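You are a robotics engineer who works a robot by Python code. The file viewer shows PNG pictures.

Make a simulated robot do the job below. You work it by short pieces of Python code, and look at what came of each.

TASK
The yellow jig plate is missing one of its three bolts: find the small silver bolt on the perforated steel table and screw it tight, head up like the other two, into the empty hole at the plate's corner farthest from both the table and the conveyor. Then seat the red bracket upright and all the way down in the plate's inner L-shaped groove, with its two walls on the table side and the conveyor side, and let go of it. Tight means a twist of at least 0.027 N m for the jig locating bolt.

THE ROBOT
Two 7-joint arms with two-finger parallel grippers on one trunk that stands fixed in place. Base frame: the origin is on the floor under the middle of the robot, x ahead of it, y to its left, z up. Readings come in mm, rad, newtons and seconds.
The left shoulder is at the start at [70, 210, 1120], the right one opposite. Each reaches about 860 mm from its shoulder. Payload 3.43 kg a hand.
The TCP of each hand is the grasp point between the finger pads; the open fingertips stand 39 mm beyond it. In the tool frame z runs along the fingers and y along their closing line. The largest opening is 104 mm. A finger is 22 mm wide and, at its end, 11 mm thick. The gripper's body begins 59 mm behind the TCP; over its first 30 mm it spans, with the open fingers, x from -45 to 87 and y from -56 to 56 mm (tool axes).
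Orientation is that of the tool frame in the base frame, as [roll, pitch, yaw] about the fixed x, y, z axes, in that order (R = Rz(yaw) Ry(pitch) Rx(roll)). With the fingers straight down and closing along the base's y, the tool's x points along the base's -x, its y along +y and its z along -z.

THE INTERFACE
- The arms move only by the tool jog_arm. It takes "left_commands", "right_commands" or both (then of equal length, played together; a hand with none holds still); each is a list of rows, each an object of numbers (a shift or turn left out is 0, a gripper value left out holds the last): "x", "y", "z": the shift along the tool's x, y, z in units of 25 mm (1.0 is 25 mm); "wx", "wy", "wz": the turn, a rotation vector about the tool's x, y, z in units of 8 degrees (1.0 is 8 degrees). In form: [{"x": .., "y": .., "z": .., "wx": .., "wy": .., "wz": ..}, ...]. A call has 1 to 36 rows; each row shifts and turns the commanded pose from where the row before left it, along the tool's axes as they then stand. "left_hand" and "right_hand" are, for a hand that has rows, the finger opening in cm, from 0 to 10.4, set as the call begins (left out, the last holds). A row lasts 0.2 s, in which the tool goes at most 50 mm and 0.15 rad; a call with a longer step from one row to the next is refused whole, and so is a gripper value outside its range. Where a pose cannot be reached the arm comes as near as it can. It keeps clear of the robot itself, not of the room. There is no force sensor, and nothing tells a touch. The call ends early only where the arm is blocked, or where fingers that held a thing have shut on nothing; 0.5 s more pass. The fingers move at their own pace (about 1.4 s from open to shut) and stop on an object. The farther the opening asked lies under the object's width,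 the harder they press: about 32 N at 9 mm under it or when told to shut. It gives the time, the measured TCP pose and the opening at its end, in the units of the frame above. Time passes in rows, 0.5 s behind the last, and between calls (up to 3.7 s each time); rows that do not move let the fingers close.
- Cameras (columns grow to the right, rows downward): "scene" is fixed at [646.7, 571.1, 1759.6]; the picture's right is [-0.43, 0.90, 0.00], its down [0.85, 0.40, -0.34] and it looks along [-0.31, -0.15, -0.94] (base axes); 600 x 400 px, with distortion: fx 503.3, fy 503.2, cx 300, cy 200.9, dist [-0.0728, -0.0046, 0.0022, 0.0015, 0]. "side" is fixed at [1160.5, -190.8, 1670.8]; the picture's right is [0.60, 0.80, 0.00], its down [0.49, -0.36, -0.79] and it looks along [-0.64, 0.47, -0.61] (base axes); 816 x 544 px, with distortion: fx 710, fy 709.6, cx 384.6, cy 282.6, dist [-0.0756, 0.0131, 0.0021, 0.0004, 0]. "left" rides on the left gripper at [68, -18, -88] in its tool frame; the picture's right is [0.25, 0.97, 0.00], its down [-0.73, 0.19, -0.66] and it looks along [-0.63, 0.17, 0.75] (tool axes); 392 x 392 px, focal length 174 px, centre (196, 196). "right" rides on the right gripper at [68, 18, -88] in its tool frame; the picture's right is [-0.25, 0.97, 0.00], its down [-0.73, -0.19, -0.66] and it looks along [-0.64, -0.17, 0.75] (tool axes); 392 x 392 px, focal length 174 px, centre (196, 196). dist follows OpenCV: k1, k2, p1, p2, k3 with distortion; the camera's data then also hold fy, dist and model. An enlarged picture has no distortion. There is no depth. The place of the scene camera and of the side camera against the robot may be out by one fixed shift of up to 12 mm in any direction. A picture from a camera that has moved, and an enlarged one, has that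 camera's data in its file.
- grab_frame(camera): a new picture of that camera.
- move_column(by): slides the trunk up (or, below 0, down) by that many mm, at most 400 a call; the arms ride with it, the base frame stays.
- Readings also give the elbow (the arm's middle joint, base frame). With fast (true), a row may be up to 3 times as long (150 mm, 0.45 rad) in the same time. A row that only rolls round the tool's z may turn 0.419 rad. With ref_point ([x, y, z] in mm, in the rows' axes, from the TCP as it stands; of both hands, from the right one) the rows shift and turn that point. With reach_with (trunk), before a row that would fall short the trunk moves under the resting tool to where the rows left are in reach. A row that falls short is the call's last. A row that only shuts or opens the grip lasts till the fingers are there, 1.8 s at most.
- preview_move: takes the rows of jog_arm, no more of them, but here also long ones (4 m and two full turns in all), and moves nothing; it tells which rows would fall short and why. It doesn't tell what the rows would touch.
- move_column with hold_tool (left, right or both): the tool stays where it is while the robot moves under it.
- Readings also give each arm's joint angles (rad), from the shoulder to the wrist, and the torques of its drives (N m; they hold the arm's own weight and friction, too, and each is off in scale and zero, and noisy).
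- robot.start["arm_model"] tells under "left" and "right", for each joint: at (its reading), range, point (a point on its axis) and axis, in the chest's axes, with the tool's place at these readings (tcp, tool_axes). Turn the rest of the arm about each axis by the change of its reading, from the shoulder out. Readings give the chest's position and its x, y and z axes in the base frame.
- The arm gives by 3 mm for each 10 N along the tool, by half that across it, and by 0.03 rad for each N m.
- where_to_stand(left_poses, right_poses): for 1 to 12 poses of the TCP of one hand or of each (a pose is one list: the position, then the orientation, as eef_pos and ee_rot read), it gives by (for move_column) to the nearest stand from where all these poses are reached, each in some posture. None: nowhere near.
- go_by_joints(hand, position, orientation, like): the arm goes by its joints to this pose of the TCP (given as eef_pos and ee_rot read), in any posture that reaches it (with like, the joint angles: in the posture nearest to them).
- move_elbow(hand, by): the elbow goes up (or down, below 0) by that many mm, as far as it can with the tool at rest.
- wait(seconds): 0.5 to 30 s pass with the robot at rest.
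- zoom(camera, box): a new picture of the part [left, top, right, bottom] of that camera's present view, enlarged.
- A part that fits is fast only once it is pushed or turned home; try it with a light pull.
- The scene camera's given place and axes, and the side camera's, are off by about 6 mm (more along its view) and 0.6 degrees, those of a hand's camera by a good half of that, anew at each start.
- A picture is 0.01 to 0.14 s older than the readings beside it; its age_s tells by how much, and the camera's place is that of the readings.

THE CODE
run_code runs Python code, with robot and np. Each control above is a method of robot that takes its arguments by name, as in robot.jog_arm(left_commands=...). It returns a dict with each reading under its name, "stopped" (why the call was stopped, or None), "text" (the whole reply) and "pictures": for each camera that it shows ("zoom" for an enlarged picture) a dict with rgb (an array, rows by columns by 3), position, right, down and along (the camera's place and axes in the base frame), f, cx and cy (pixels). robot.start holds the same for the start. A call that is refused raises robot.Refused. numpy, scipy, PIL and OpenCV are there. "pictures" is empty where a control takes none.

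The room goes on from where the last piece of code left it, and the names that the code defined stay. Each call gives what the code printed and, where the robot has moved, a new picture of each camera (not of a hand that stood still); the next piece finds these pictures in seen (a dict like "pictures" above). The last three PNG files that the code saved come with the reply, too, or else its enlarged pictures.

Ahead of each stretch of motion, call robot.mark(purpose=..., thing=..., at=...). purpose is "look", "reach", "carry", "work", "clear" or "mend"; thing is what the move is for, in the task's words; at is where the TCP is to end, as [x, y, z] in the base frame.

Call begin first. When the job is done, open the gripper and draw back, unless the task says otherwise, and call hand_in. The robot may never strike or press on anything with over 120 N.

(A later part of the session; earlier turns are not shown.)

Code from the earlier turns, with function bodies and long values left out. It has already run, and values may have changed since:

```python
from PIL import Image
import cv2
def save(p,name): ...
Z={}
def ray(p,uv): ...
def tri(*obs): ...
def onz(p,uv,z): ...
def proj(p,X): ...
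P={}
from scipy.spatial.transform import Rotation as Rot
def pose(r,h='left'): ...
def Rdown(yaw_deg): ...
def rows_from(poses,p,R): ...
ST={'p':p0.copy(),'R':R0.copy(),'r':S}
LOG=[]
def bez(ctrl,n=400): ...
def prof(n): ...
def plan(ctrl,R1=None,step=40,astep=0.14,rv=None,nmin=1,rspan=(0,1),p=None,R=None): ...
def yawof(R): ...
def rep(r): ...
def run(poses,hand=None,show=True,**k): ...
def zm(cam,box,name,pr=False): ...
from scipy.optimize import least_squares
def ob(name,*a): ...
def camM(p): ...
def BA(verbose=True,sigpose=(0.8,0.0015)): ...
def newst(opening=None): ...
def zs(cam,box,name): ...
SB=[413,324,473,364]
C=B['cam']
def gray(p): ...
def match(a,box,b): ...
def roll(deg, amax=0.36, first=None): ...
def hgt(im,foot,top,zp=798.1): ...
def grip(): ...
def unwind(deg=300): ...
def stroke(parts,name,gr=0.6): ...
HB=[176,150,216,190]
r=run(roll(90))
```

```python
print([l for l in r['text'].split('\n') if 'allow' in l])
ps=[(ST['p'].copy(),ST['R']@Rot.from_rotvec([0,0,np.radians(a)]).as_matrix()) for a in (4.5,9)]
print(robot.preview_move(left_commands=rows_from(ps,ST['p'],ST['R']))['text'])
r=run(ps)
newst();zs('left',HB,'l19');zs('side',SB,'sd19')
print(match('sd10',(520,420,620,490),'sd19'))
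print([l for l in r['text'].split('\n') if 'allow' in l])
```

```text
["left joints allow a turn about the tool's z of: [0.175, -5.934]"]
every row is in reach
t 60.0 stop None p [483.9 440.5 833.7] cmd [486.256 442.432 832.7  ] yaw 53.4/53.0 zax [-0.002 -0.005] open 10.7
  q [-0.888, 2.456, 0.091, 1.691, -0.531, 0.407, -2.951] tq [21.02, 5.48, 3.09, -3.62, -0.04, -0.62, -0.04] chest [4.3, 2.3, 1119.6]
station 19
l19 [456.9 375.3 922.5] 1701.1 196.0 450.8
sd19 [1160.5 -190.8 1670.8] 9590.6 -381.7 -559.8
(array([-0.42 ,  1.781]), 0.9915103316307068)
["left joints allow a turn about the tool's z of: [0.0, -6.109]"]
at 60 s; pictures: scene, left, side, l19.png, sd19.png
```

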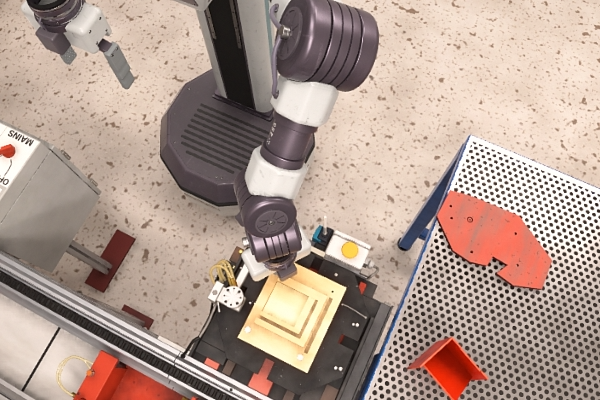

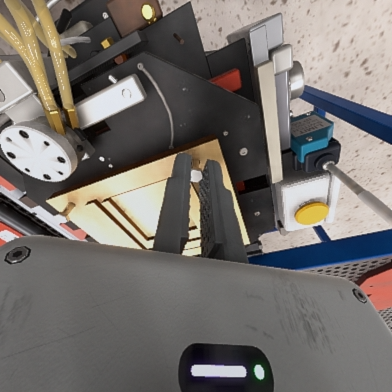

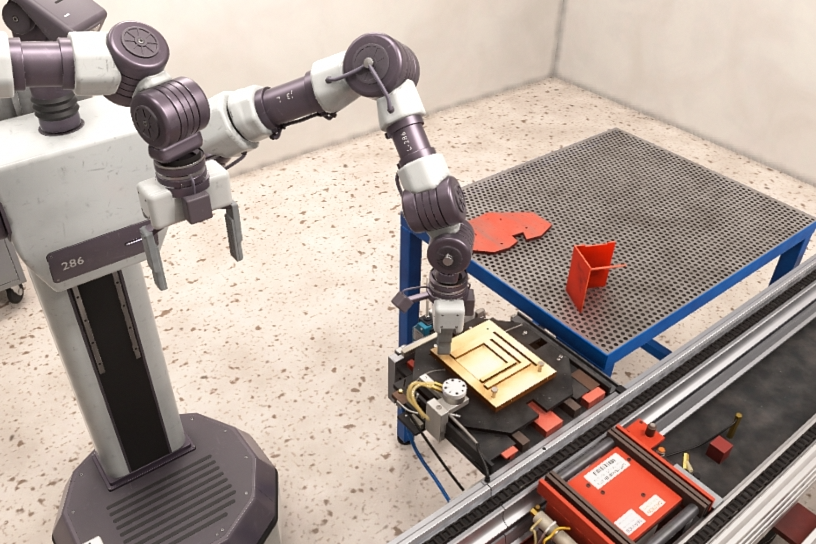

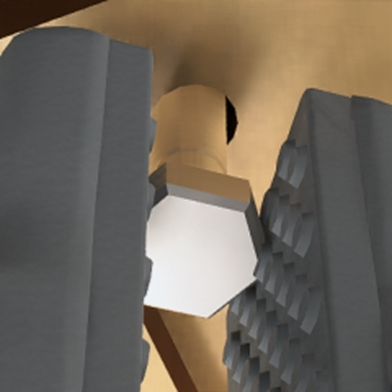

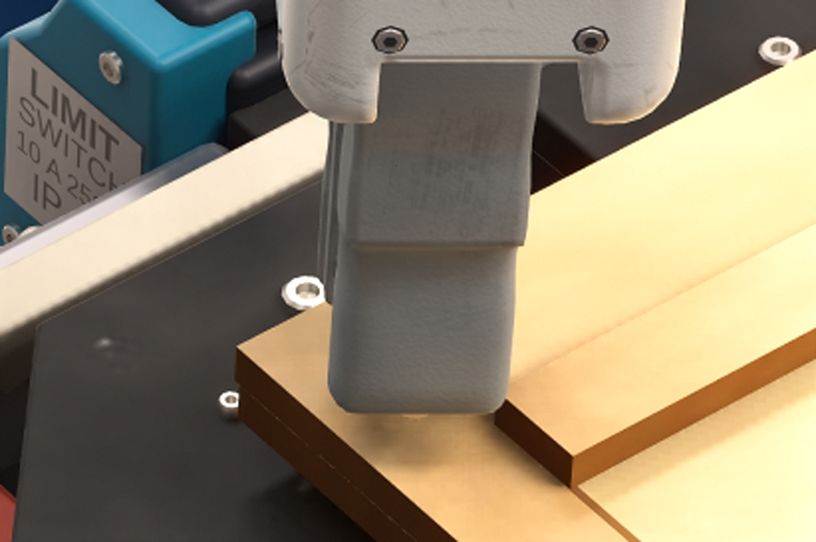

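```python
r=unwind(240)
newst();zs('side',SB,'sd20')
r=run([(ST['p'].copy(),ST['R'])],hand=0.3)
r=run(roll(40,amax=0.25))
newst();zs('left',HB,'l21');zs('side',SB,'sd21')
print(match('sd10',(520,420,620,490),'sd21'))
```

```text
t 64.5 stop None p [483.7 440.6 834.9] cmd [486.256 442.432 832.7  ] yaw -66.9/-67.0 zax [-0.007  0.001] open 20.7
  q [-1.018, 2.236, 0.545, 1.634, -0.984, 0.295, 1.045] tq [17.05, 4.08, 4.78, -1.88, 0.01, -0.04, -0.06] chest [4.1, 2.9, 1118.6]
station 20
sd20 [1160.5 -190.8 1670.8] 9590.6 -381.7 -559.8
t 65.9 stop None p [483.7 441.1 834.4] cmd [486.256 442.432 832.7  ] yaw -66.8/-67.0 zax [0.001 0.002] open 10.8
  q [-1.016, 2.232, 0.545, 1.641, -0.984, 0.284, 1.049] tq [18.03, 4.55, 5.84, -1.5, 0.1, 0.77, -0.01] chest [4.2, 3.1, 1119.5]
t 67.1 stop None p [483.8 442.3 833. ] cmd [486.256 442.432 832.7  ] yaw -106.9/-107.0 zax [-0.     0.001] open 10.8
  q [-0.969, 2.281, 0.422, 1.655, -0.88, 0.321, 0.389] tq [18.38, 5.2, 4.7, -1.59, 0.1, 0.84, -0.01] chest [4.4, 3.0, 1119.5]
station 21
l21 [486.7 510.8 921.5] 1701.1 196.0 450.8
sd21 [1160.5 -190.8 1670.8] 9590.6 -381.7 -559.8
(array([-0.356,  1.734]), 0.991115152835846)
at 67 s; pictures: scene, left, side, sd20.png, l21.png, sd21.png
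```

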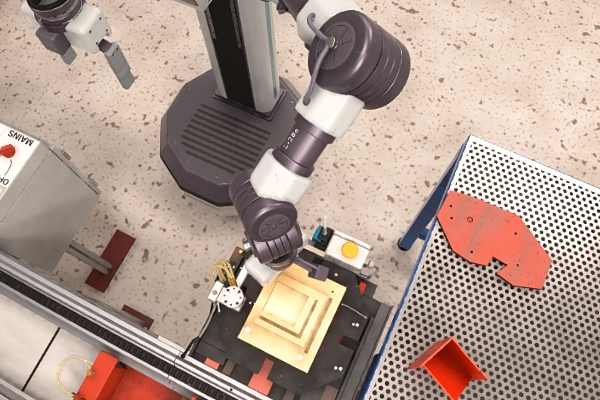

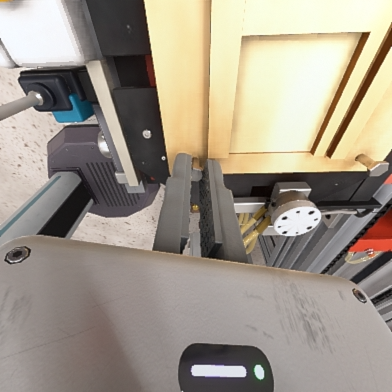

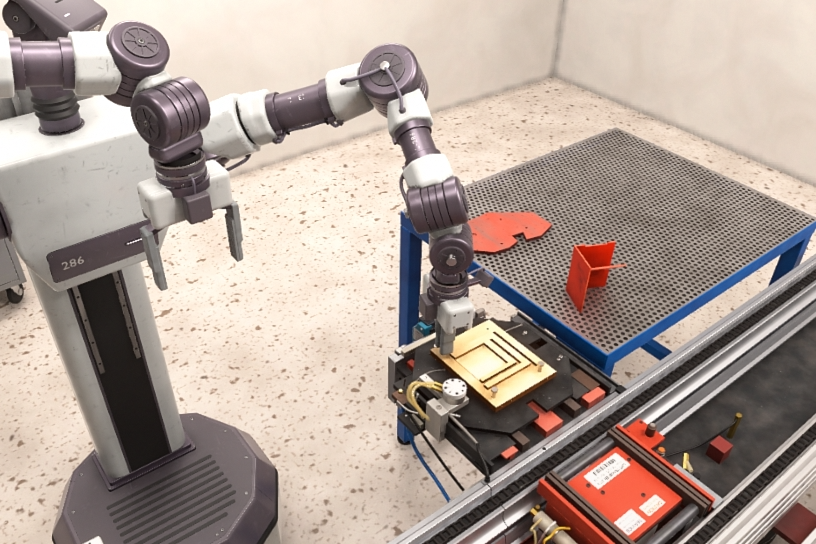

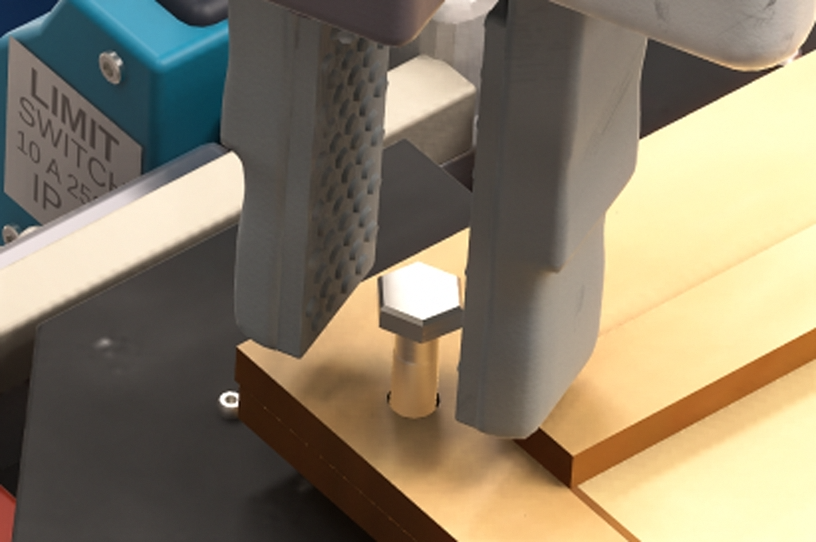

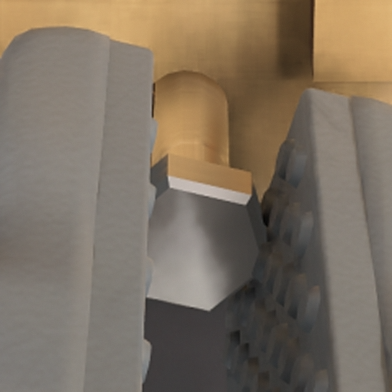

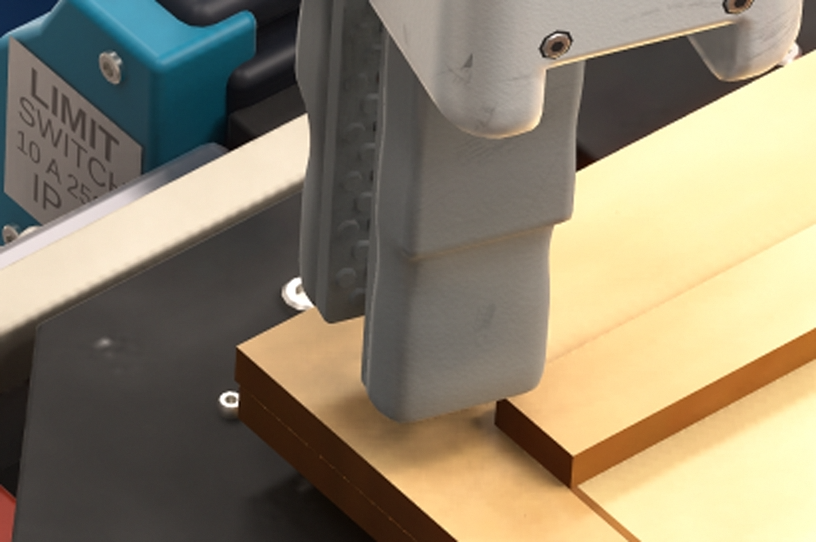

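```python
def turn_until(parts,tag):
    o=ST['r']['left_opening'];ref=robot.zoom(camera='side',box=[420,305,570,420])['pictures']['zoom'];ims=[];hit=False
    for a in parts:
        r=run(roll(a,amax=0.28))
        q=robot.zoom(camera='side',box=[420,305,570,420])['pictures']['zoom']
        d=[match(ref,b,q)[0] for b in((677,297,713,333),(396,468,432,504))]
        ims.append(np.asarray(robot.zoom(camera='left',box=HB)['pictures']['zoom']['rgb']))
        print('   plate',d)
        if abs(r['left_opening']-o)>0.2 or r['stopped'] or r['left_joint torques'][6]<-0.13 or np.abs(d).max()>2: hit=True;break
    Image.fromarray(np.hstack(ims).astype('uint8')).save('m'+tag+'.png');newst();zs('side',SB,'sd'+tag);print('hit',hit)
turn_until([45,45,45,45],'22')
```

```text
t 68.3 stop None p [483.9 442.3 832.9] cmd [486.256 442.432 832.7  ] yaw -151.8/-152.0 zax [ 0.002 -0.004] open 10.8
  q [-0.925, 2.342, 0.284, 1.67, -0.745, 0.358, -0.342] tq [18.02, 5.18, 3.88, -1.64, -0.42, 0.68, -0.01] chest [4.6, 2.6, 1119.5]
   plate [array([-0.009,  0.002]), array([-0.002, -0.019])]
t 69.4 stop None p [483.9 442.  832.8] cmd [486.256 442.432 832.7  ] yaw 162.8/163.0 zax [0.001 0.001] open 10.8
  q [-0.897, 2.421, 0.145, 1.686, -0.597, 0.389, -1.07] tq [18.32, 4.99, 2.77, -2.0, -0.54, 0.68, -0.04] chest [4.7, 2.6, 1119.5]
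   plate [array([-0.008, -0.   ]), array([-0.01 , -0.017])]
t 70.6 stop None p [483.7 441.8 832.7] cmd [486.256 442.432 832.7  ] yaw 118.2/118.0 zax [-0.    -0.003] open 10.8
  q [-0.901, 2.403, 0.175, 1.682, -0.63, 0.386, -1.862] tq [17.32, 4.58, 2.88, -2.36, -0.56, 0.67, -0.04] chest [4.7, 2.7, 1119.4]
   plate [array([-0.013,  0.001]), array([-0.011, -0.018])]
t 71.8 stop None p [482.4 440.  832.6] cmd [486.256 442.432 832.7  ] yaw 72.7/73.0 zax [-0.     0.001] open 10.8
  q [-0.892, 2.45, 0.101, 1.691, -0.546, 0.401, -2.618] tq [18.34, 4.25, 2.22, -2.12, -0.93, 0.44, -0.06] chest [4.1, 3.5, 1119.9]
   plate [array([-0.01 , -0.003]), array([-0.015, -0.032])]
station 22
sd22 [1160.5 -190.8 1670.8] 9590.6 -381.7 -559.8
hit False
at 72 s; pictures: scene, left, side, m22.png, sd22.png
```

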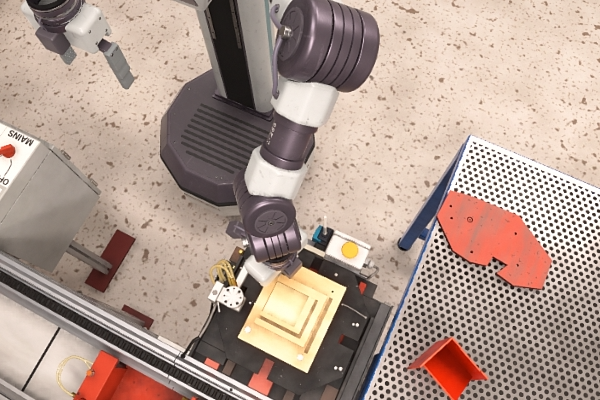

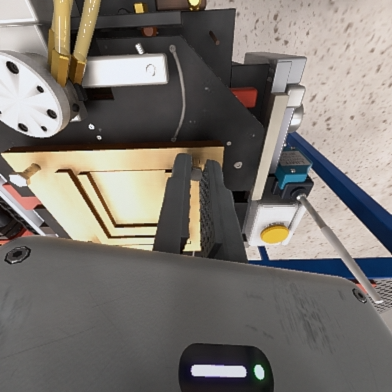

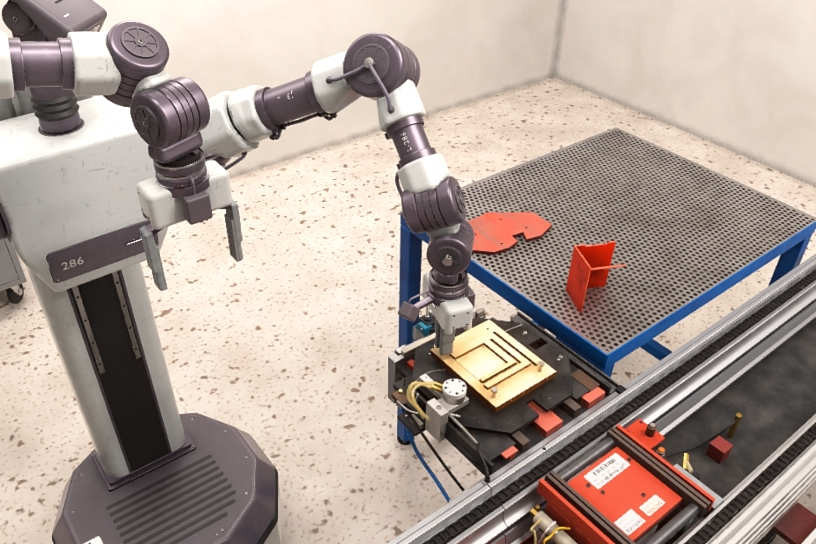

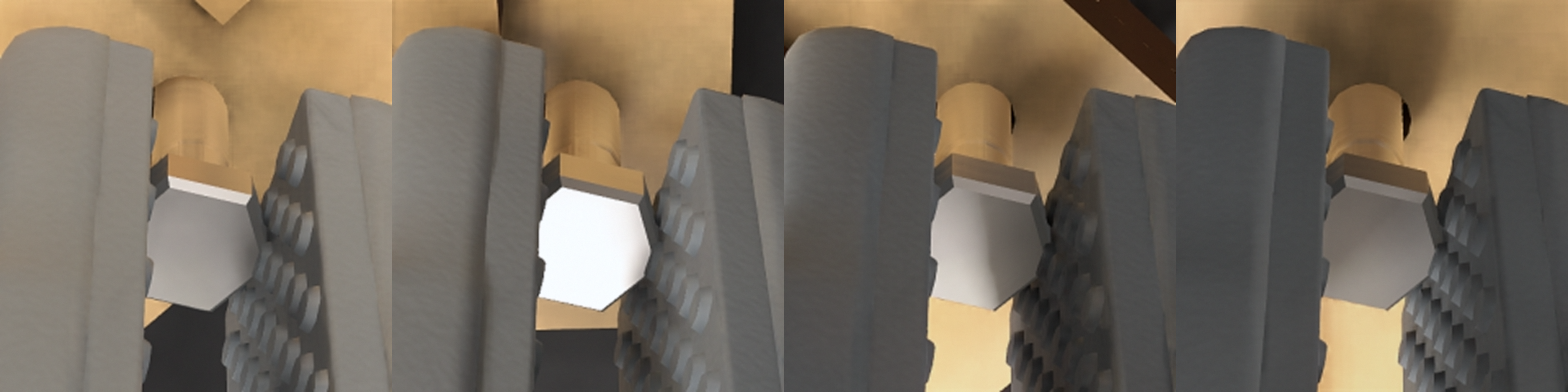

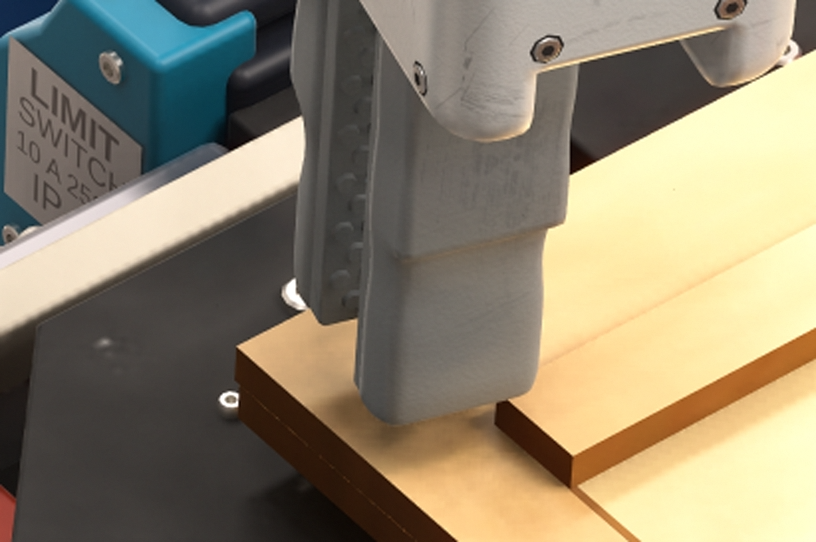

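```python
r=unwind(240)
newst();zs('side',SB,'sd23')
print(match('sd20',(375,255,465,345),'sd23'))
uv=proj(dict(Z['sd2'],f=710,cx=384.6,cy=282.6),P['boltA']);zs('side',[uv[0]-30,uv[1]-20,uv[0]+30,uv[1]+20],'sdA')
uv=proj(dict(Z['sd2'],f=710,cx=384.6,cy=282.6),P['boltB']);zs('side',[uv[0]-30,uv[1]-20,uv[0]+30,uv[1]+20],'sdB')
```

```text
t 75.7 stop None p [484.  440.3 834.7] cmd [486.256 442.432 832.7  ] yaw -46.7/-47.0 zax [-0.002 -0.005] open 20.9
  q [-1.005, 2.239, 0.52, 1.635, -0.962, 0.305, 1.4] tq [17.86, 4.12, 4.88, -1.73, -0.02, -0.03, -0.05] chest [3.9, 2.4, 1119.1]
station 23
sd23 [1160.5 -190.8 1670.8] 9590.6 -381.7 -559.8
(array([-2.693,  2.426]), 0.8775526285171509)
sdA [1160.5 -190.8 1670.8] 9507.0 -1061.9 -1158.2
sdB [1160.5 -190.8 1670.8] 9507.0 -1695.3 -810.0
at 76 s; pictures: scene, left, side, sd23.png, sdA.png, sdB.png
```

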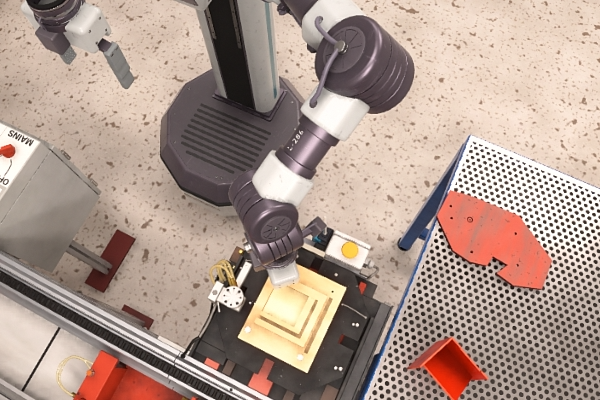

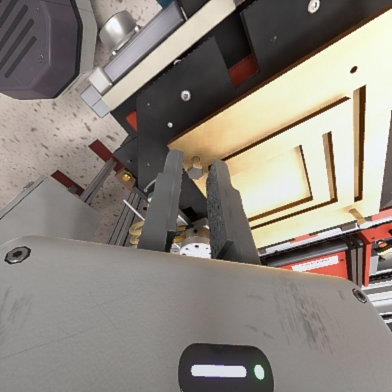

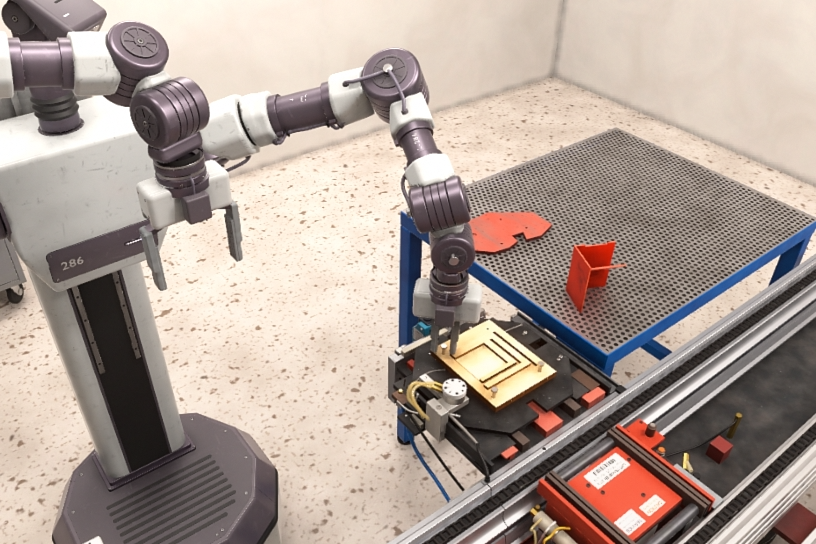

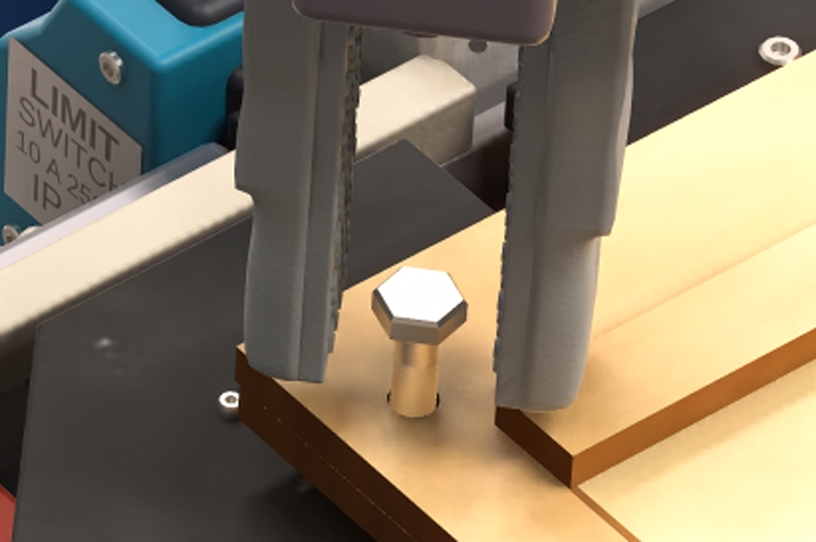

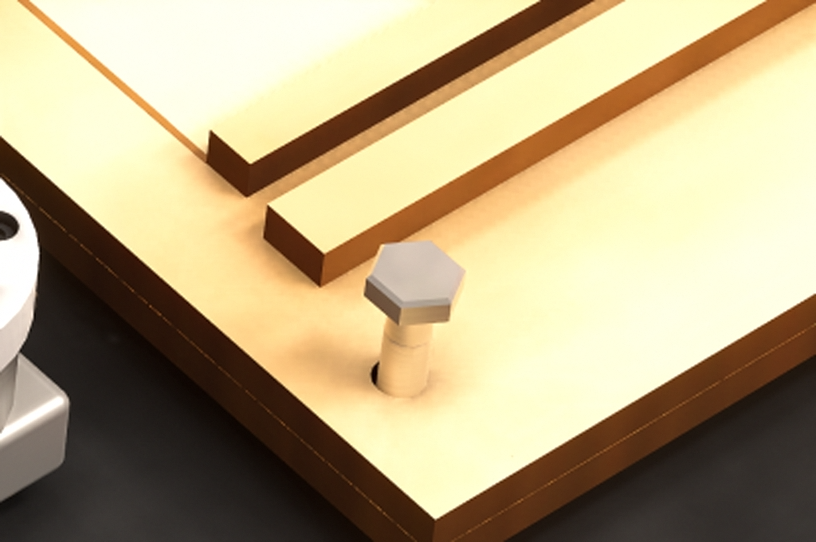

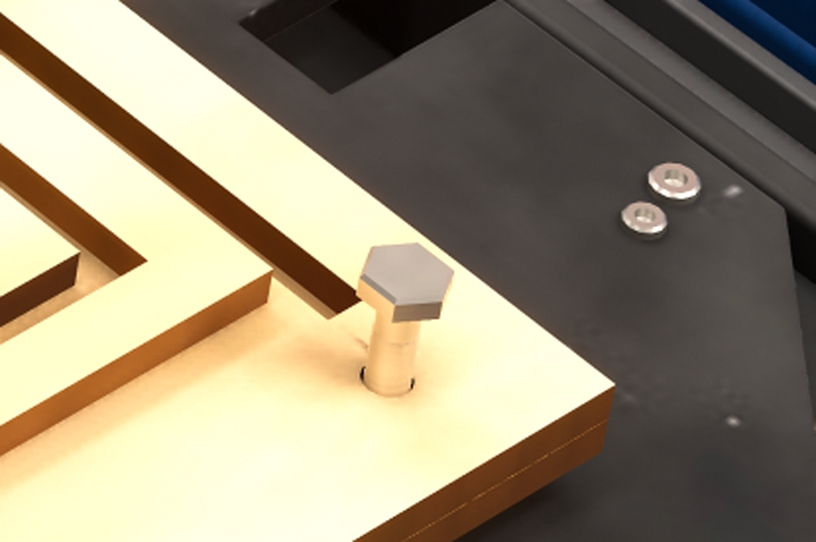

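```python
print('new',hgt('sd23',(413.5,402.5),(420.5,293)),'A',hgt('sdA',(403,380),(416,271),796.5),'B',hgt('sdB',(387.5,379),(407,273),796))
r=run([(ST['p'].copy(),ST['R'])],hand=0.2)
turn_until([40,40,40,40,40,40],'24')
```

```text
new (array([482.804, 440.853, 798.1  ]), np.float64(19.4), np.float64(0.44530741849220895)) A (array([612.181, 441.233, 796.5  ]), np.float64(19.200000000000003), np.float64(1.5730965723854506)) B (array([614.441, 548.127, 796.   ]), np.float64(18.9), np.float64(0.2852804676689283))
t 76.9 stop None p [484.7 441.7 834.2] cmd [486.256 442.432 832.7  ] yaw -46.8/-47.0 zax [-0.007  0.003] open 10.6
  q [-1.005, 2.244, 0.52, 1.639, -0.965, 0.3, 1.405] tq [18.26, 4.15, 4.82, -1.64, -0.49, 0.17, 0.0] chest [4.4, 2.9, 1119.1]
t 78.2 stop None p [484.4 441.8 834.1] cmd [486.256 442.432 832.7  ] yaw -86.8/-87.0 zax [-0.004 -0.   ] open 10.6
  q [-0.962, 2.293, 0.4, 1.653, -0.859, 0.333, 0.747] tq [18.39, 4.58, 4.87, -2.89, -0.36, -0.28, 0.02] chest [4.1, 2.7, 1119.1]
   plate [array([-0.009,  0.002]), array([-0.   , -0.019])]
t 79.7 stop None p [484.4 442.1 834. ] cmd [486.256 442.432 832.7  ] yaw -126.4/-127.0 zax [-0.006 -0.003] open 11.4
  q [-0.927, 2.353, 0.279, 1.663, -0.744, 0.37, 0.105] tq [18.63, 5.49, 5.09, -2.51, 0.45, 0.0, -0.22] chest [4.8, 2.4, 1120.5]
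   plate [array([-0.006,  0.005]), array([-0.004, -0.019])]
station 24
sd24 [1160.5 -190.8 1670.8] 9590.6 -381.7 -559.8
hit True
at 80 s; pictures: scene, left, side, m24.png, sd24.png
```

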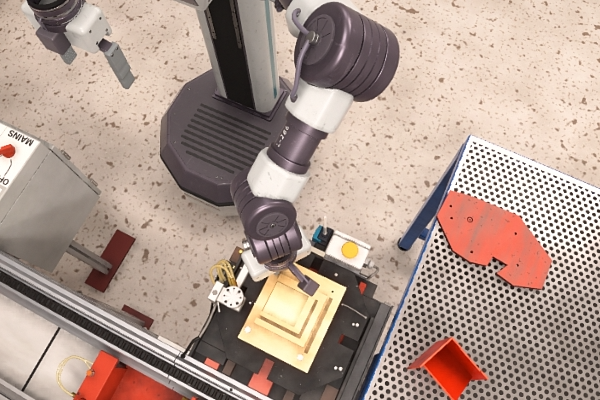

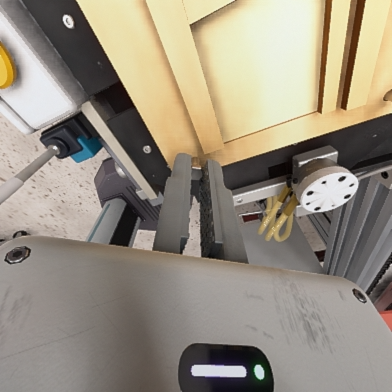

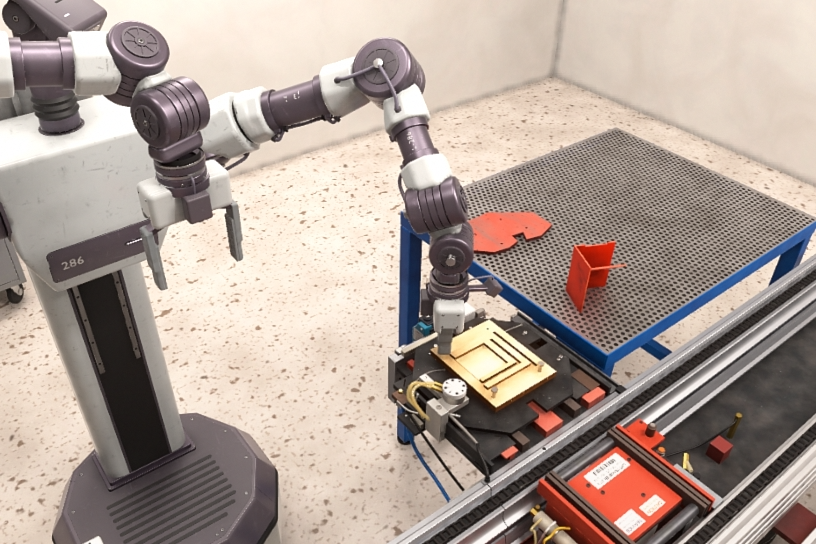

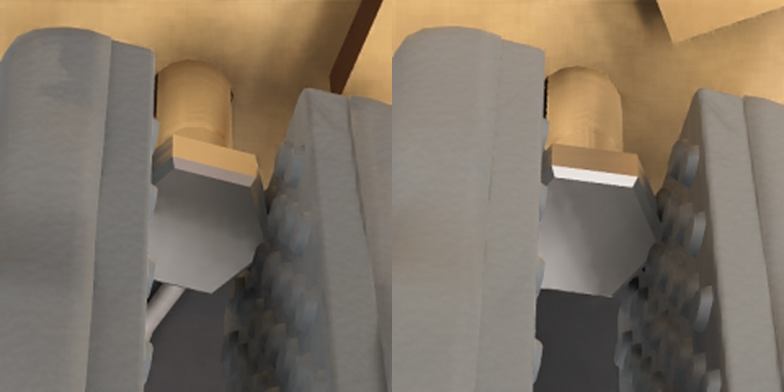

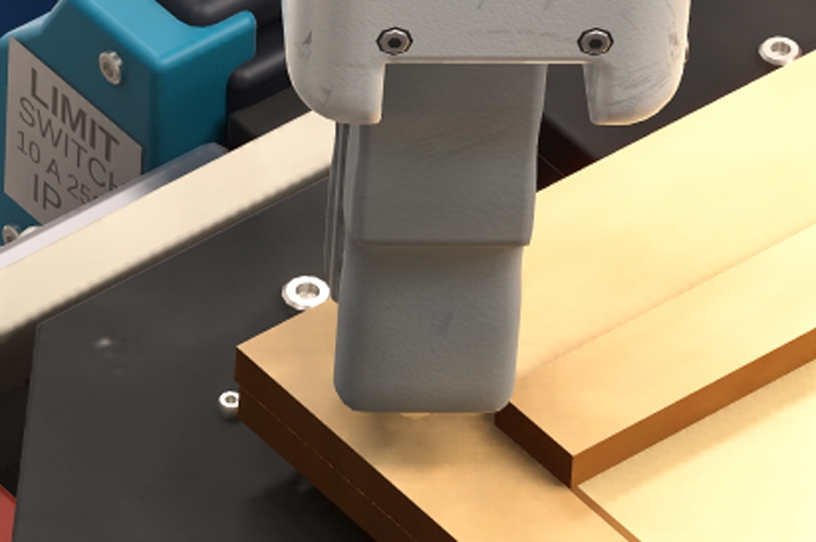

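```python
zs('scene',[402,334,500,399],'sc24b')
zs('side',[545,235,660,312],'sd24b')
zs('side',[566,236,630,279],'sd24c')
```

```text
sc24b [ 646.7  571.1 1759.6] 2920.3 -589.8 -776.7
sd24b [1160.5 -190.8 1670.8] 4926.0 -1117.1 336.3
sd24c [1160.5 -190.8 1670.8] 8833.4 -2266.4 587.8
at 80 s; pictures: sc24b.png, sd24b.png, sd24c.png
```

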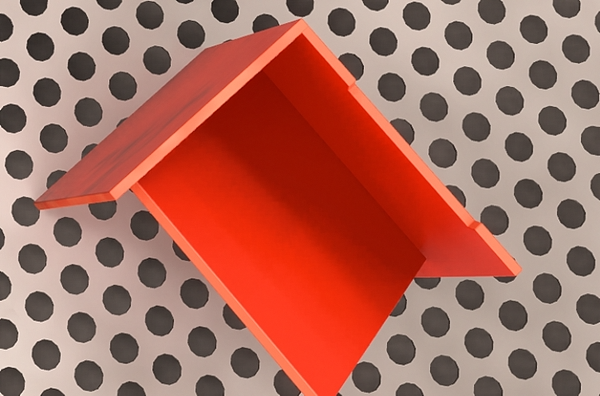

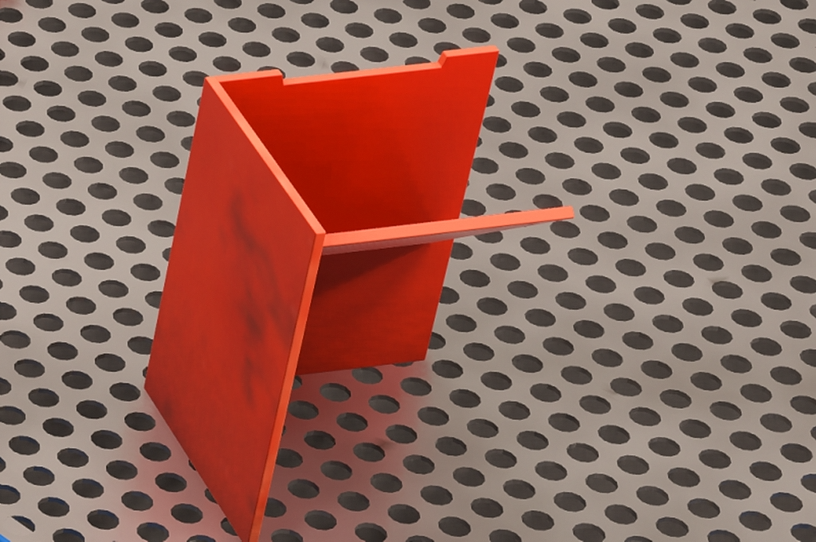

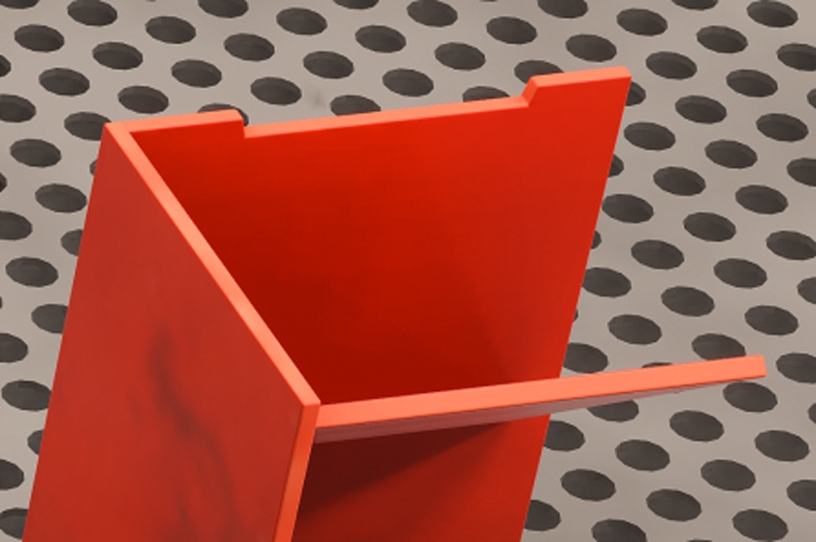

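```python
bp={'co':(('sc24b',(302,17)),('sd24c',(104,123))),
'ci':(('sc24b',(303,32)),('sd24c',(129,133))),
'Bo':(('sc24b',(523,268)),('sd24c',(626,66))),
'Bi':(('sc24b',(515,276)),('sd24c',(632,77))),
'Ao':(('sc24b',(109,191)),('sd24c',(303,407))),
'Ai':(('sc24b',(116,199)),('sd24c',(320,405))),
'cfo':(('sc24b',(205,48)),('sd24b',(144,386))),
'joinB':(('sc24b',(426,259)),('sd24b',(455,225))),
'n1':(('sc24b',(349,88)),('sd24c',(245,137))),
'n2':(('sc24b',(467,226)),('sd24c',(528,106))),
}
Q={}
for k,v in bp.items():
    Q[k],e=tri(*[(C(a),u) for a,u in v]);print(k,Q[k],np.round(e,2))
ang=lambda v:np.degrees(np.arctan2(v[1],v[0]))
print(ang(Q['Bo']-Q['co']),ang(Q['Bi']-Q['ci']),ang(Q['Ao']-Q['co']),ang(Q['Ai']-Q['ci']),np.linalg.norm(Q['Bo']-Q['co']),np.linalg.norm(Q['Ao']-Q['co']))
print('Afoot',onz(C('sc24b'),(35,203),Q['cfo'][2]),'Bfoot_i',onz(C('sd24b'),(425,359),Q['cfo'][2]))
mid=(Q['co']+Q['Bo'])/2
print(mid)
g=np.array([mid[0],mid[1],890])
ps=[(ST['p']+[0,0,80],ST['R']),(g+[0,0,60],Rdown(-112)),(g,Rdown(-112)),(g+[0,0,70],Rdown(-112)),(np.array([560,620,970.]),Rdown(-190)),(np.array([583,490,970.]),Rdown(-270)),(np.array([583,490,890.]),Rdown(-270))]
print(robot.preview_move(left_commands=rows_from(ps,ST['p'],ST['R']))['text'])
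```

```text
co [482.631 760.653 901.007] [0.25 0.25]
ci [486.222 762.389 900.421] [0.23 0.23]
Bo [519.601 837.17  900.796] [0.48 0.48]
Bi [522.271 835.724 900.738] [0.22 0.22]
Ao [549.096 728.638 900.336] [0.29 0.29]
Ai [550.201 731.115 900.264] [0.27 0.27]
cfo [483.052 760.17  794.21 ] [0.04 0.04]
joinB [522.249 829.889 844.557] [2.57 2.57]
n1 [494.488 779.824 897.143] [0.37 0.37]
n2 [515.112 820.882 897.469] [0.28 0.28]
64.21207133228292 63.82266520813163 -25.71924606516405 -26.05002670936921 84.98036102398748 73.77657218951654
Afoot [549.054 728.855 794.21 ] Bfoot_i [522.696 834.938 794.21 ]
[501.116 798.911 900.901]
left hand would fall short: row 2, 3, 4, 5, 6, 7 (row 2: joint 1 at its end (1 is at the shoulder); short by 97.0 mm and 0.07 rad; another posture of the arm reaches the last pose; with reach_with the robot looks for a place from which the rows are in reach)
at 80 s; pictures: scene, side
```

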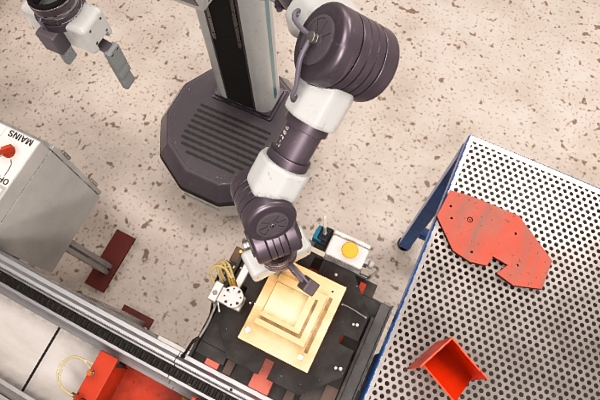

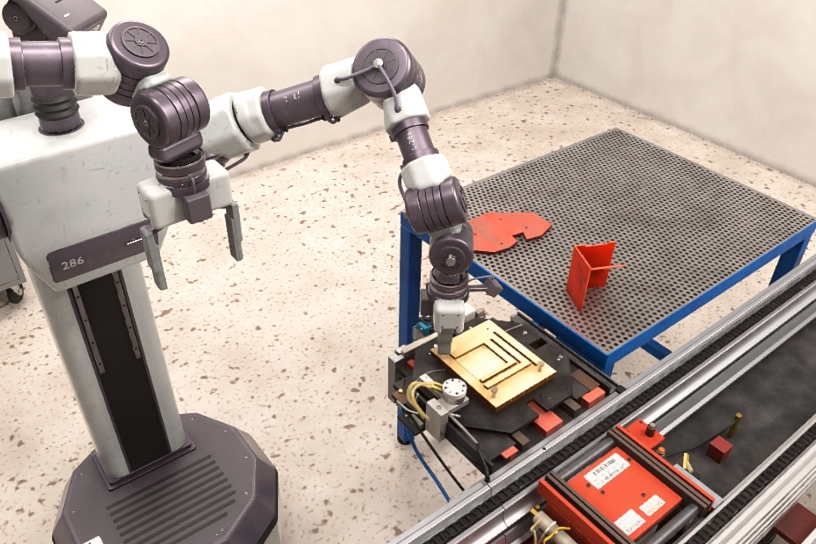

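```python
aB=64.2
def Rg(aB,th): return Rdown(aB-180)@Rot.from_euler('y',th,degrees=True).as_matrix()
def u(a): return np.array([np.cos(np.radians(a)),np.sin(np.radians(a)),0])
print(Rg(aB,24))
print('join',tri((C('sc_b1'),(421,340)),(C('l1b'),(182,291))))
print('slant top',tri((C('sc_br'),(273,355)),(C('l1b'),(131,370)),(C('sd_b1'),(706,334))))
co=Q['co'].copy()
for th in (22,24,26):
    G=co+30*u(aB)+1.5*u(aB-90);G[2]=893
    T=np.array([584,532,0])+30*u(-90.5)+1.5*u(-180.5);T[2]=896
    L=[np.r_[p,Rot.from_matrix(R).as_euler('xyz')].tolist() for p,R in[(G,Rg(aB,th)),(G+[0,0,50],Rg(aB,th)),(T,Rg(-90.5,th)),(T+[0,0,40],Rg(-90.5,th))]]
    print(th,robot.where_to_stand(left_poses=L)['text'])
    ps=[(ST['p']+[0,0,100],ST['R']),(G-60*Rg(aB,th)[:,2],Rg(aB,th)),(G,Rg(aB,th)),(G+[0,0,50],Rg(aB,th))]
    for s in (.25,.5,.75,1):
        ps.append((G+(T-G)*s+[0,0,50]-np.array([110,60,0])*np.sin(np.pi*s),Rg(aB+(-90.5-aB)*s,th)))
    ps.append((T,Rg(-90.5,th)))
    print(robot.preview_move(left_commands=rows_from([(p+[2.5,1,-2],R) for p,R in ps],ST['p'],ST['R']))['text'])
```

```text
[[ 0.398  0.9    0.177]
 [ 0.822 -0.435  0.366]
 [ 0.407  0.    -0.914]]
join (array([470.865, 778.428, 879.607]), [4.344784266856851, 4.344784266856913])
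slant top (array([514.693, 760.467, 891.636]), [0.9974128556297917, 0.6019368200017575, 0.8102873296893421])
22 by: None
left hand would fall short: row 3, 9 (row 3: joint 1 at its end (1 is at the shoulder); short by 15.0 mm and 0.0 rad; another posture of the arm reaches the last pose; with reach_with the robot looks for a place from which the rows are in reach)
24 by: None
left hand would fall short: row 3, 9 (row 3: joint 1 at its end (1 is at the shoulder); short by 6.0 mm and 0.0 rad; another posture of the arm reaches the last pose; with reach_with the robot looks for a place from which the rows are in reach)
26 by: None
left hand would fall short: row 9 (row 9: joint 1 at its end (1 is at the shoulder); short by 50.0 mm and 0.0 rad; another posture of the arm reaches the last pose; with reach_with the robot looks for a place from which the rows are in reach)
at 80 s; pictures: scene, side
```

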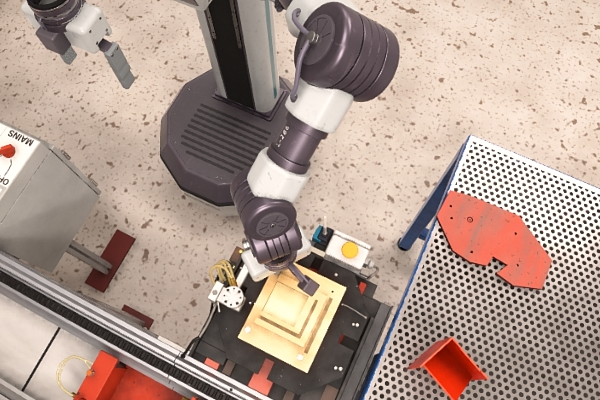

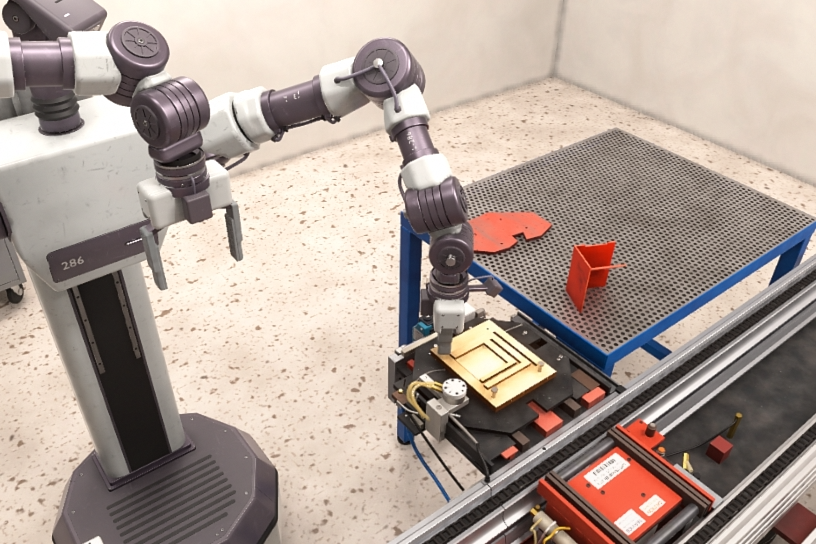

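```python
AM=robot.start['arm_model']['left'];qat=np.array(AM['at']);rng=np.array(AM['range']);PT=np.array(AM['point']);AX=np.array(AM['axis']);AX/=np.linalg.norm(AX,axis=1)[:,None]
def fkc(q):
    R=np.eye(3);t=np.zeros(3)
    for i in range(7):
        Ri=cv2.Rodrigues(AX[i]*(q[i]-qat[i]))[0];t=t+R@(PT[i]-Ri@PT[i]);R=R@Ri
    return t+R@np.array(AM['tcp']),R@np.array(AM['tool_axes']).T
def fk(q,r,dz=0):
    p,R=fkc(q);A=np.array(r['chest axes']).T;return np.array(r['chest position'])+[0,0,dz]+A@p,A@R
for i in (0,1,3,-1):
    rr=LOG[i][2];print(fk(rr['left_joint angles'],rr)[0]-rr['left_eef_pos'])
rr=LOG[1][2];off=np.array(rr['left_eef_pos'])-fk(rr['left_joint angles'],rr)[0]
def margin(p,R,dz,q0):
    d=np.array([p[0]-70,p[1]-210,0]);d/=np.linalg.norm(d)
    def f(x):
        a,b=fk(x[:7],rr,dz);return np.r_[a+off-p-d*x[7],200*cv2.Rodrigues(b@R.T)[0].ravel(),(x[7]-300)*0.03]
    s=least_squares(f,np.r_[q0,0],bounds=(np.r_[rng[:,0]+.03,-200],np.r_[rng[:,1]-.03,300]),x_scale=np.r_[[1]*7,200]);return s.x[7],s.x[:7]
for a,d,th in((1.5,30,22),(1.5,30,24),(1.5,30,26),(1.5,22,22),(35,30,28),(35,30,31)):
    G=co+d*u(aB)+a*u(aB-90);G[2]=893
    T=np.array([584,532,0])+d*u(-90.5)+a*u(-180.5);T[2]=896
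    for dz in (0,-50,-100,-150):
        m1=margin(G,Rg(aB,th),dz,[-1,2.1,-.1,.7,-.5,.7,-.2]);m2=margin(T,Rg(-90.5,th),dz,[-.9,2.4,.1,.9,-.5,1,-2.3])
        m3=margin(G+[0,0,30],Rg(aB,th),dz,m1[1]);m4=margin(T+[0,0,30],Rg(-90.5,th),dz,m2[1])
        print(a,d,th,dz,'%.0f %.0f | %.0f %.0f'%(m1[0],m3[0],m2[0],m4[0]),m1[1].round(2),m2[1].round(2))
```

```text
[-3.044 -0.369  1.468]
[-3.221 -1.451  2.948]
[-1.995 -2.332  1.293]
[-2.108 -2.563  3.931]
1.5 30 22 0 -12 -2 | -12 0 [-1.12  2.28 -0.29  0.76 -0.18  0.71  0.07] [-1.12  2.44  0.03  0.91  0.    1.25 -2.18]
1.5 30 22 -50 3 7 | 6 13 [-1.12  2.3  -0.39  0.6  -0.06  0.89  0.17] [-1.12  2.46  0.05  0.74 -0.01  1.41 -2.16]
1.5 30 22 -100 9 9 | 16 17 [-1.12  2.29 -0.44  0.43  0.01  1.06  0.23] [-1.12  2.49  0.06  0.57 -0.01  1.58 -2.14]
1.5 30 22 -150 7 1 | 17 13 [-1.12  2.29 -0.43  0.25  0.01  1.23  0.22] [-1.12  2.51  0.07  0.41 -0.01  1.74 -2.11]
1.5 30 24 0 -7 3 | -16 -4 [-1.12  2.28 -0.28  0.77 -0.2   0.67  0.06] [-1.12  2.42  0.05  0.91  0.    1.26 -2.19]
1.5 30 24 -50 8 13 | 2 9 [-1.12  2.3  -0.39  0.61 -0.08  0.84  0.16] [-1.12  2.45  0.07  0.74 -0.01  1.43 -2.17]
1.5 30 24 -100 15 15 | 12 13 [-1.12  2.3  -0.44  0.44  0.01  1.01  0.22] [-1.12  2.47  0.08  0.58 -0.02  1.59 -2.15]
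1.5 30 24 -150 13 8 | 13 10 [-1.12  2.29 -0.44  0.27  0.01  1.18  0.22] [-1.12  2.5   0.1   0.42 -0.02  1.75 -2.12]
1.5 30 26 0 -2 8 | -21 -8 [-1.12  2.28 -0.26  0.77 -0.22  0.62  0.04] [-1.12  2.4   0.07  0.92  0.01  1.28 -2.19]
1.5 30 26 -50 13 19 | -2 5 [-1.12  2.3  -0.38  0.62 -0.09  0.8   0.14] [-1.12  2.43  0.09  0.75 -0.02  1.45 -2.17]
1.5 30 26 -100 21 21 | 8 10 [-1.12  2.3  -0.45  0.45 -0.    0.97  0.22] [-1.12  2.46  0.11  0.58 -0.02  1.61 -2.15]
1.5 30 26 -150 20 15 | 10 7 [-1.12  2.29 -0.45  0.28  0.02  1.14  0.23] [-1.12  2.48  0.12  0.42 -0.02  1.76 -2.12]
1.5 22 22 0 -4 6 | -16 -4 [-1.12  2.28 -0.29  0.76 -0.18  0.71  0.07] [-1.12  2.43  0.02  0.9   0.    1.25 -2.19]
1.5 22 22 -50 10 15 | 2 9 [-1.12  2.3  -0.39  0.6  -0.06  0.89  0.17] [-1.12  2.45  0.04  0.73 -0.01  1.42 -2.17]
1.5 22 22 -100 17 16 | 11 13 [-1.12  2.3  -0.44  0.43  0.01  1.06  0.23] [-1.12  2.48  0.05  0.57 -0.01  1.58 -2.15]
1.5 22 22 -150 14 9 | 12 9 [-1.12  2.29 -0.43  0.26  0.01  1.23  0.22] [-1.12  2.5   0.07  0.41 -0.01  1.74 -2.12]
35 30 28 0 -10 1 | 3 15 [-1.12  2.33 -0.22  0.83 -0.27  0.55  0.06] [-1.12  2.36  0.07  0.9   0.    1.31 -2.22]
35 30 28 -50 7 14 | 22 28 [-1.12  2.36 -0.35  0.67 -0.15  0.73  0.16] [-1.12  2.39  0.1   0.74 -0.02  1.48 -2.21]
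35 30 28 -100 16 18 | 31 33 [-1.12  2.37 -0.45  0.51 -0.03  0.9   0.26] [-1.12  2.42  0.12  0.57 -0.03  1.64 -2.18]
35 30 28 -150 17 13 | 33 30 [-1.12  2.36 -0.47  0.34  0.02  1.07  0.29] [-1.12  2.44  0.13  0.41 -0.02  1.8  -2.14]
35 30 31 0 -4 8 | -5 8 [-1.12  2.32 -0.2   0.84 -0.3   0.47  0.04] [-1.12  2.33  0.1   0.92 -0.    1.34 -2.23]
35 30 31 -50 14 21 | 15 22 [-1.12  2.36 -0.33  0.69 -0.18  0.66  0.14] [-1.12  2.36  0.13  0.75 -0.03  1.5  -2.21]
35 30 31 -100 24 26 | 25 28 [-1.12  2.38 -0.44  0.53 -0.05  0.83  0.25] [-1.12  2.39  0.15  0.59 -0.04  1.66 -2.19]
35 30 31 -150 26 23 | 28 25 [-1.12  2.36 -0.49  0.36  0.01  1.    0.3 ] [-1.12  2.42  0.17  0.42 -0.03  1.82 -2.15]
at 80 s; pictures: none, as the robot has not moved
```

```python
zs('scene',[0,60,210,290],'sc24m')
zs('right',[40,70,280,250],'r24m')
for z in (1076,966):
  for y in (74-70,74+70): print(z,y,proj(C('sc24m'),[369,y,z]),proj(C('r24m'),[369,y,z]))
```

```text
sc24m [ 646.7  571.1 1759.6] 834.4 534.0 243.8
r24m [ 301.7   91.3 1202.5] 283.5 254.8 254.8
1076 4 [133.061  -4.199] [125.96  215.499]
1076 144 [256.959  49.117] [401.124 148.866]
966 4 [179.475  58.789] [171.118 141.629]
966 144 [290.03  107.407] [343.585  92.908]
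at 80 s; pictures: sc24m.png, r24m.png
```

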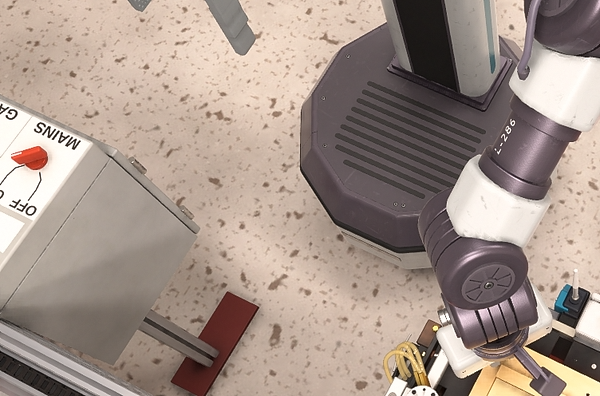

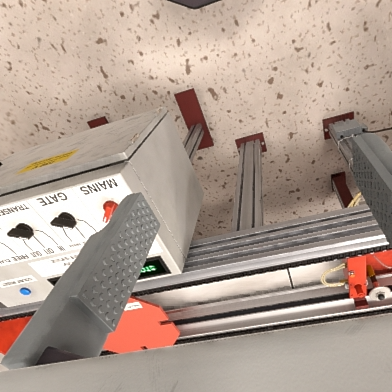

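```python
print('box corner',tri((C('sc24m'),(92,141)),(C('r24m'),(122,173))),'knob',tri((C('sc24m'),(33,157)),(C('r24m'),(110,208))))
# slanted plate joint with wall A, from the scene picture
def onplane(p,uv,P0,n):
    o,d=ray(p,uv);return o+d*((P0-o)@n)/(d@n)
uB,uA=u(aB),u(aB-90)
for uv in ((426,259),(264,68)):
    X=onplane(C('sc24b'),uv,co+3*uA,uA);print('joint',(X-co)@uA,(X-co)@uB,X[2])
X=onplane(C('sc24b'),(426,259),co+85*uB,uB);print('joint',(X-co)@uA,(X-co)@uB,X[2])
X=onplane(C('sc24b'),(338,394),co+85*uB,uB);print('edge',(X-co)@uA,(X-co)@uB,X[2])
th=24
G=co+30*uB+1.5*uA;G[2]=893;RG=Rg(aB,th)
pre=G-55*RG[:,2];print(G,pre)
```

```text
box corner (array([ 450.23 , -173.76 ,  764.485]), [2.372150952126064, 2.372150952126169]) knob (array([ 503.049, -229.734,  765.929]), [1.4672510013532731, 1.4672510013532991])
joint 2.999999999999983 78.29302940574883 839.6798848334132
joint 2.9999999999999756 9.819497694035858 843.3193632726972
joint -5.872561886718177 85.00000000000004 804.9611607883392
edge 52.32628550794564 85.00000000000001 856.017211513198
[497.038 787.009 893.   ] [487.302 766.869 943.245]
at 80 s; pictures: none, as the robot has not moved
```

```python
cmdoff=np.array([3.3,1.4,-2.0])
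p=ST['p'].copy()
hi=pre+cmdoff+[0,0,110]
ps1=[(p.copy(),ST['R'])]*2+[(p+[0,0,z],ST['R']) for z in(6,20,42)]
ps2=plan([p+[0,0,200],hi+[0,-150,0],hi],RG,step=42,p=ps1[-1][0],R=ST['R'],rspan=(0.1,1))
t=robot.preview_move(left_commands=rows_from(ps1+ps2,ST['p'],ST['R']))['text'];print(t)
if t.startswith('every'):
    robot.mark(purpose='clear',thing='small silver bolt',at=[483,441,876])
    r=run(ps1,hand=2.3)
    robot.mark(purpose='reach',thing='red bracket',at=pre.tolist())
    r=run(ps2)
    newst();zs('side',SB,'sd25');zs('side',[545,235,660,312],'sd25b');print(match('sd24b',(180,50,520,260),'sd25b'))
```

```text
every row is in reach
t 82.4 stop None p [484.5 441.7 878. ] cmd [486.256 442.432 874.7  ] yaw -126.9/-127.0 zax [0.    0.001] open 22.7
  q [-0.808, 2.363, 0.258, 1.688, -0.803, 0.428, 0.086] tq [16.71, 5.13, 4.01, -2.78, 0.1, 0.12, -0.05] chest [4.7, 2.1, 1120.5]
t 85.8 stop None p [ 486.   766.8 1052.2] cmd [ 490.602  768.269 1051.245] yaw -115.7/-115.8 zax [0.176 0.366] open 22.7
  q [-0.853, 2.346, -0.143, 0.627, -0.789, 0.848, -0.447] tq [16.78, 8.29, 1.13, -4.86, 0.31, -0.69, -0.08] chest [4.7, 2.9, 1120.6]
station 25
sd25 [1160.5 -190.8 1670.8] 9590.6 -381.7 -559.8
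sd25b [1160.5 -190.8 1670.8] 4926.0 -1117.1 336.3
(array([ 0.003, -0.003]), 0.9991323947906494)
at 86 s; pictures: scene, left, side, sd25.png, sd25b.png
```

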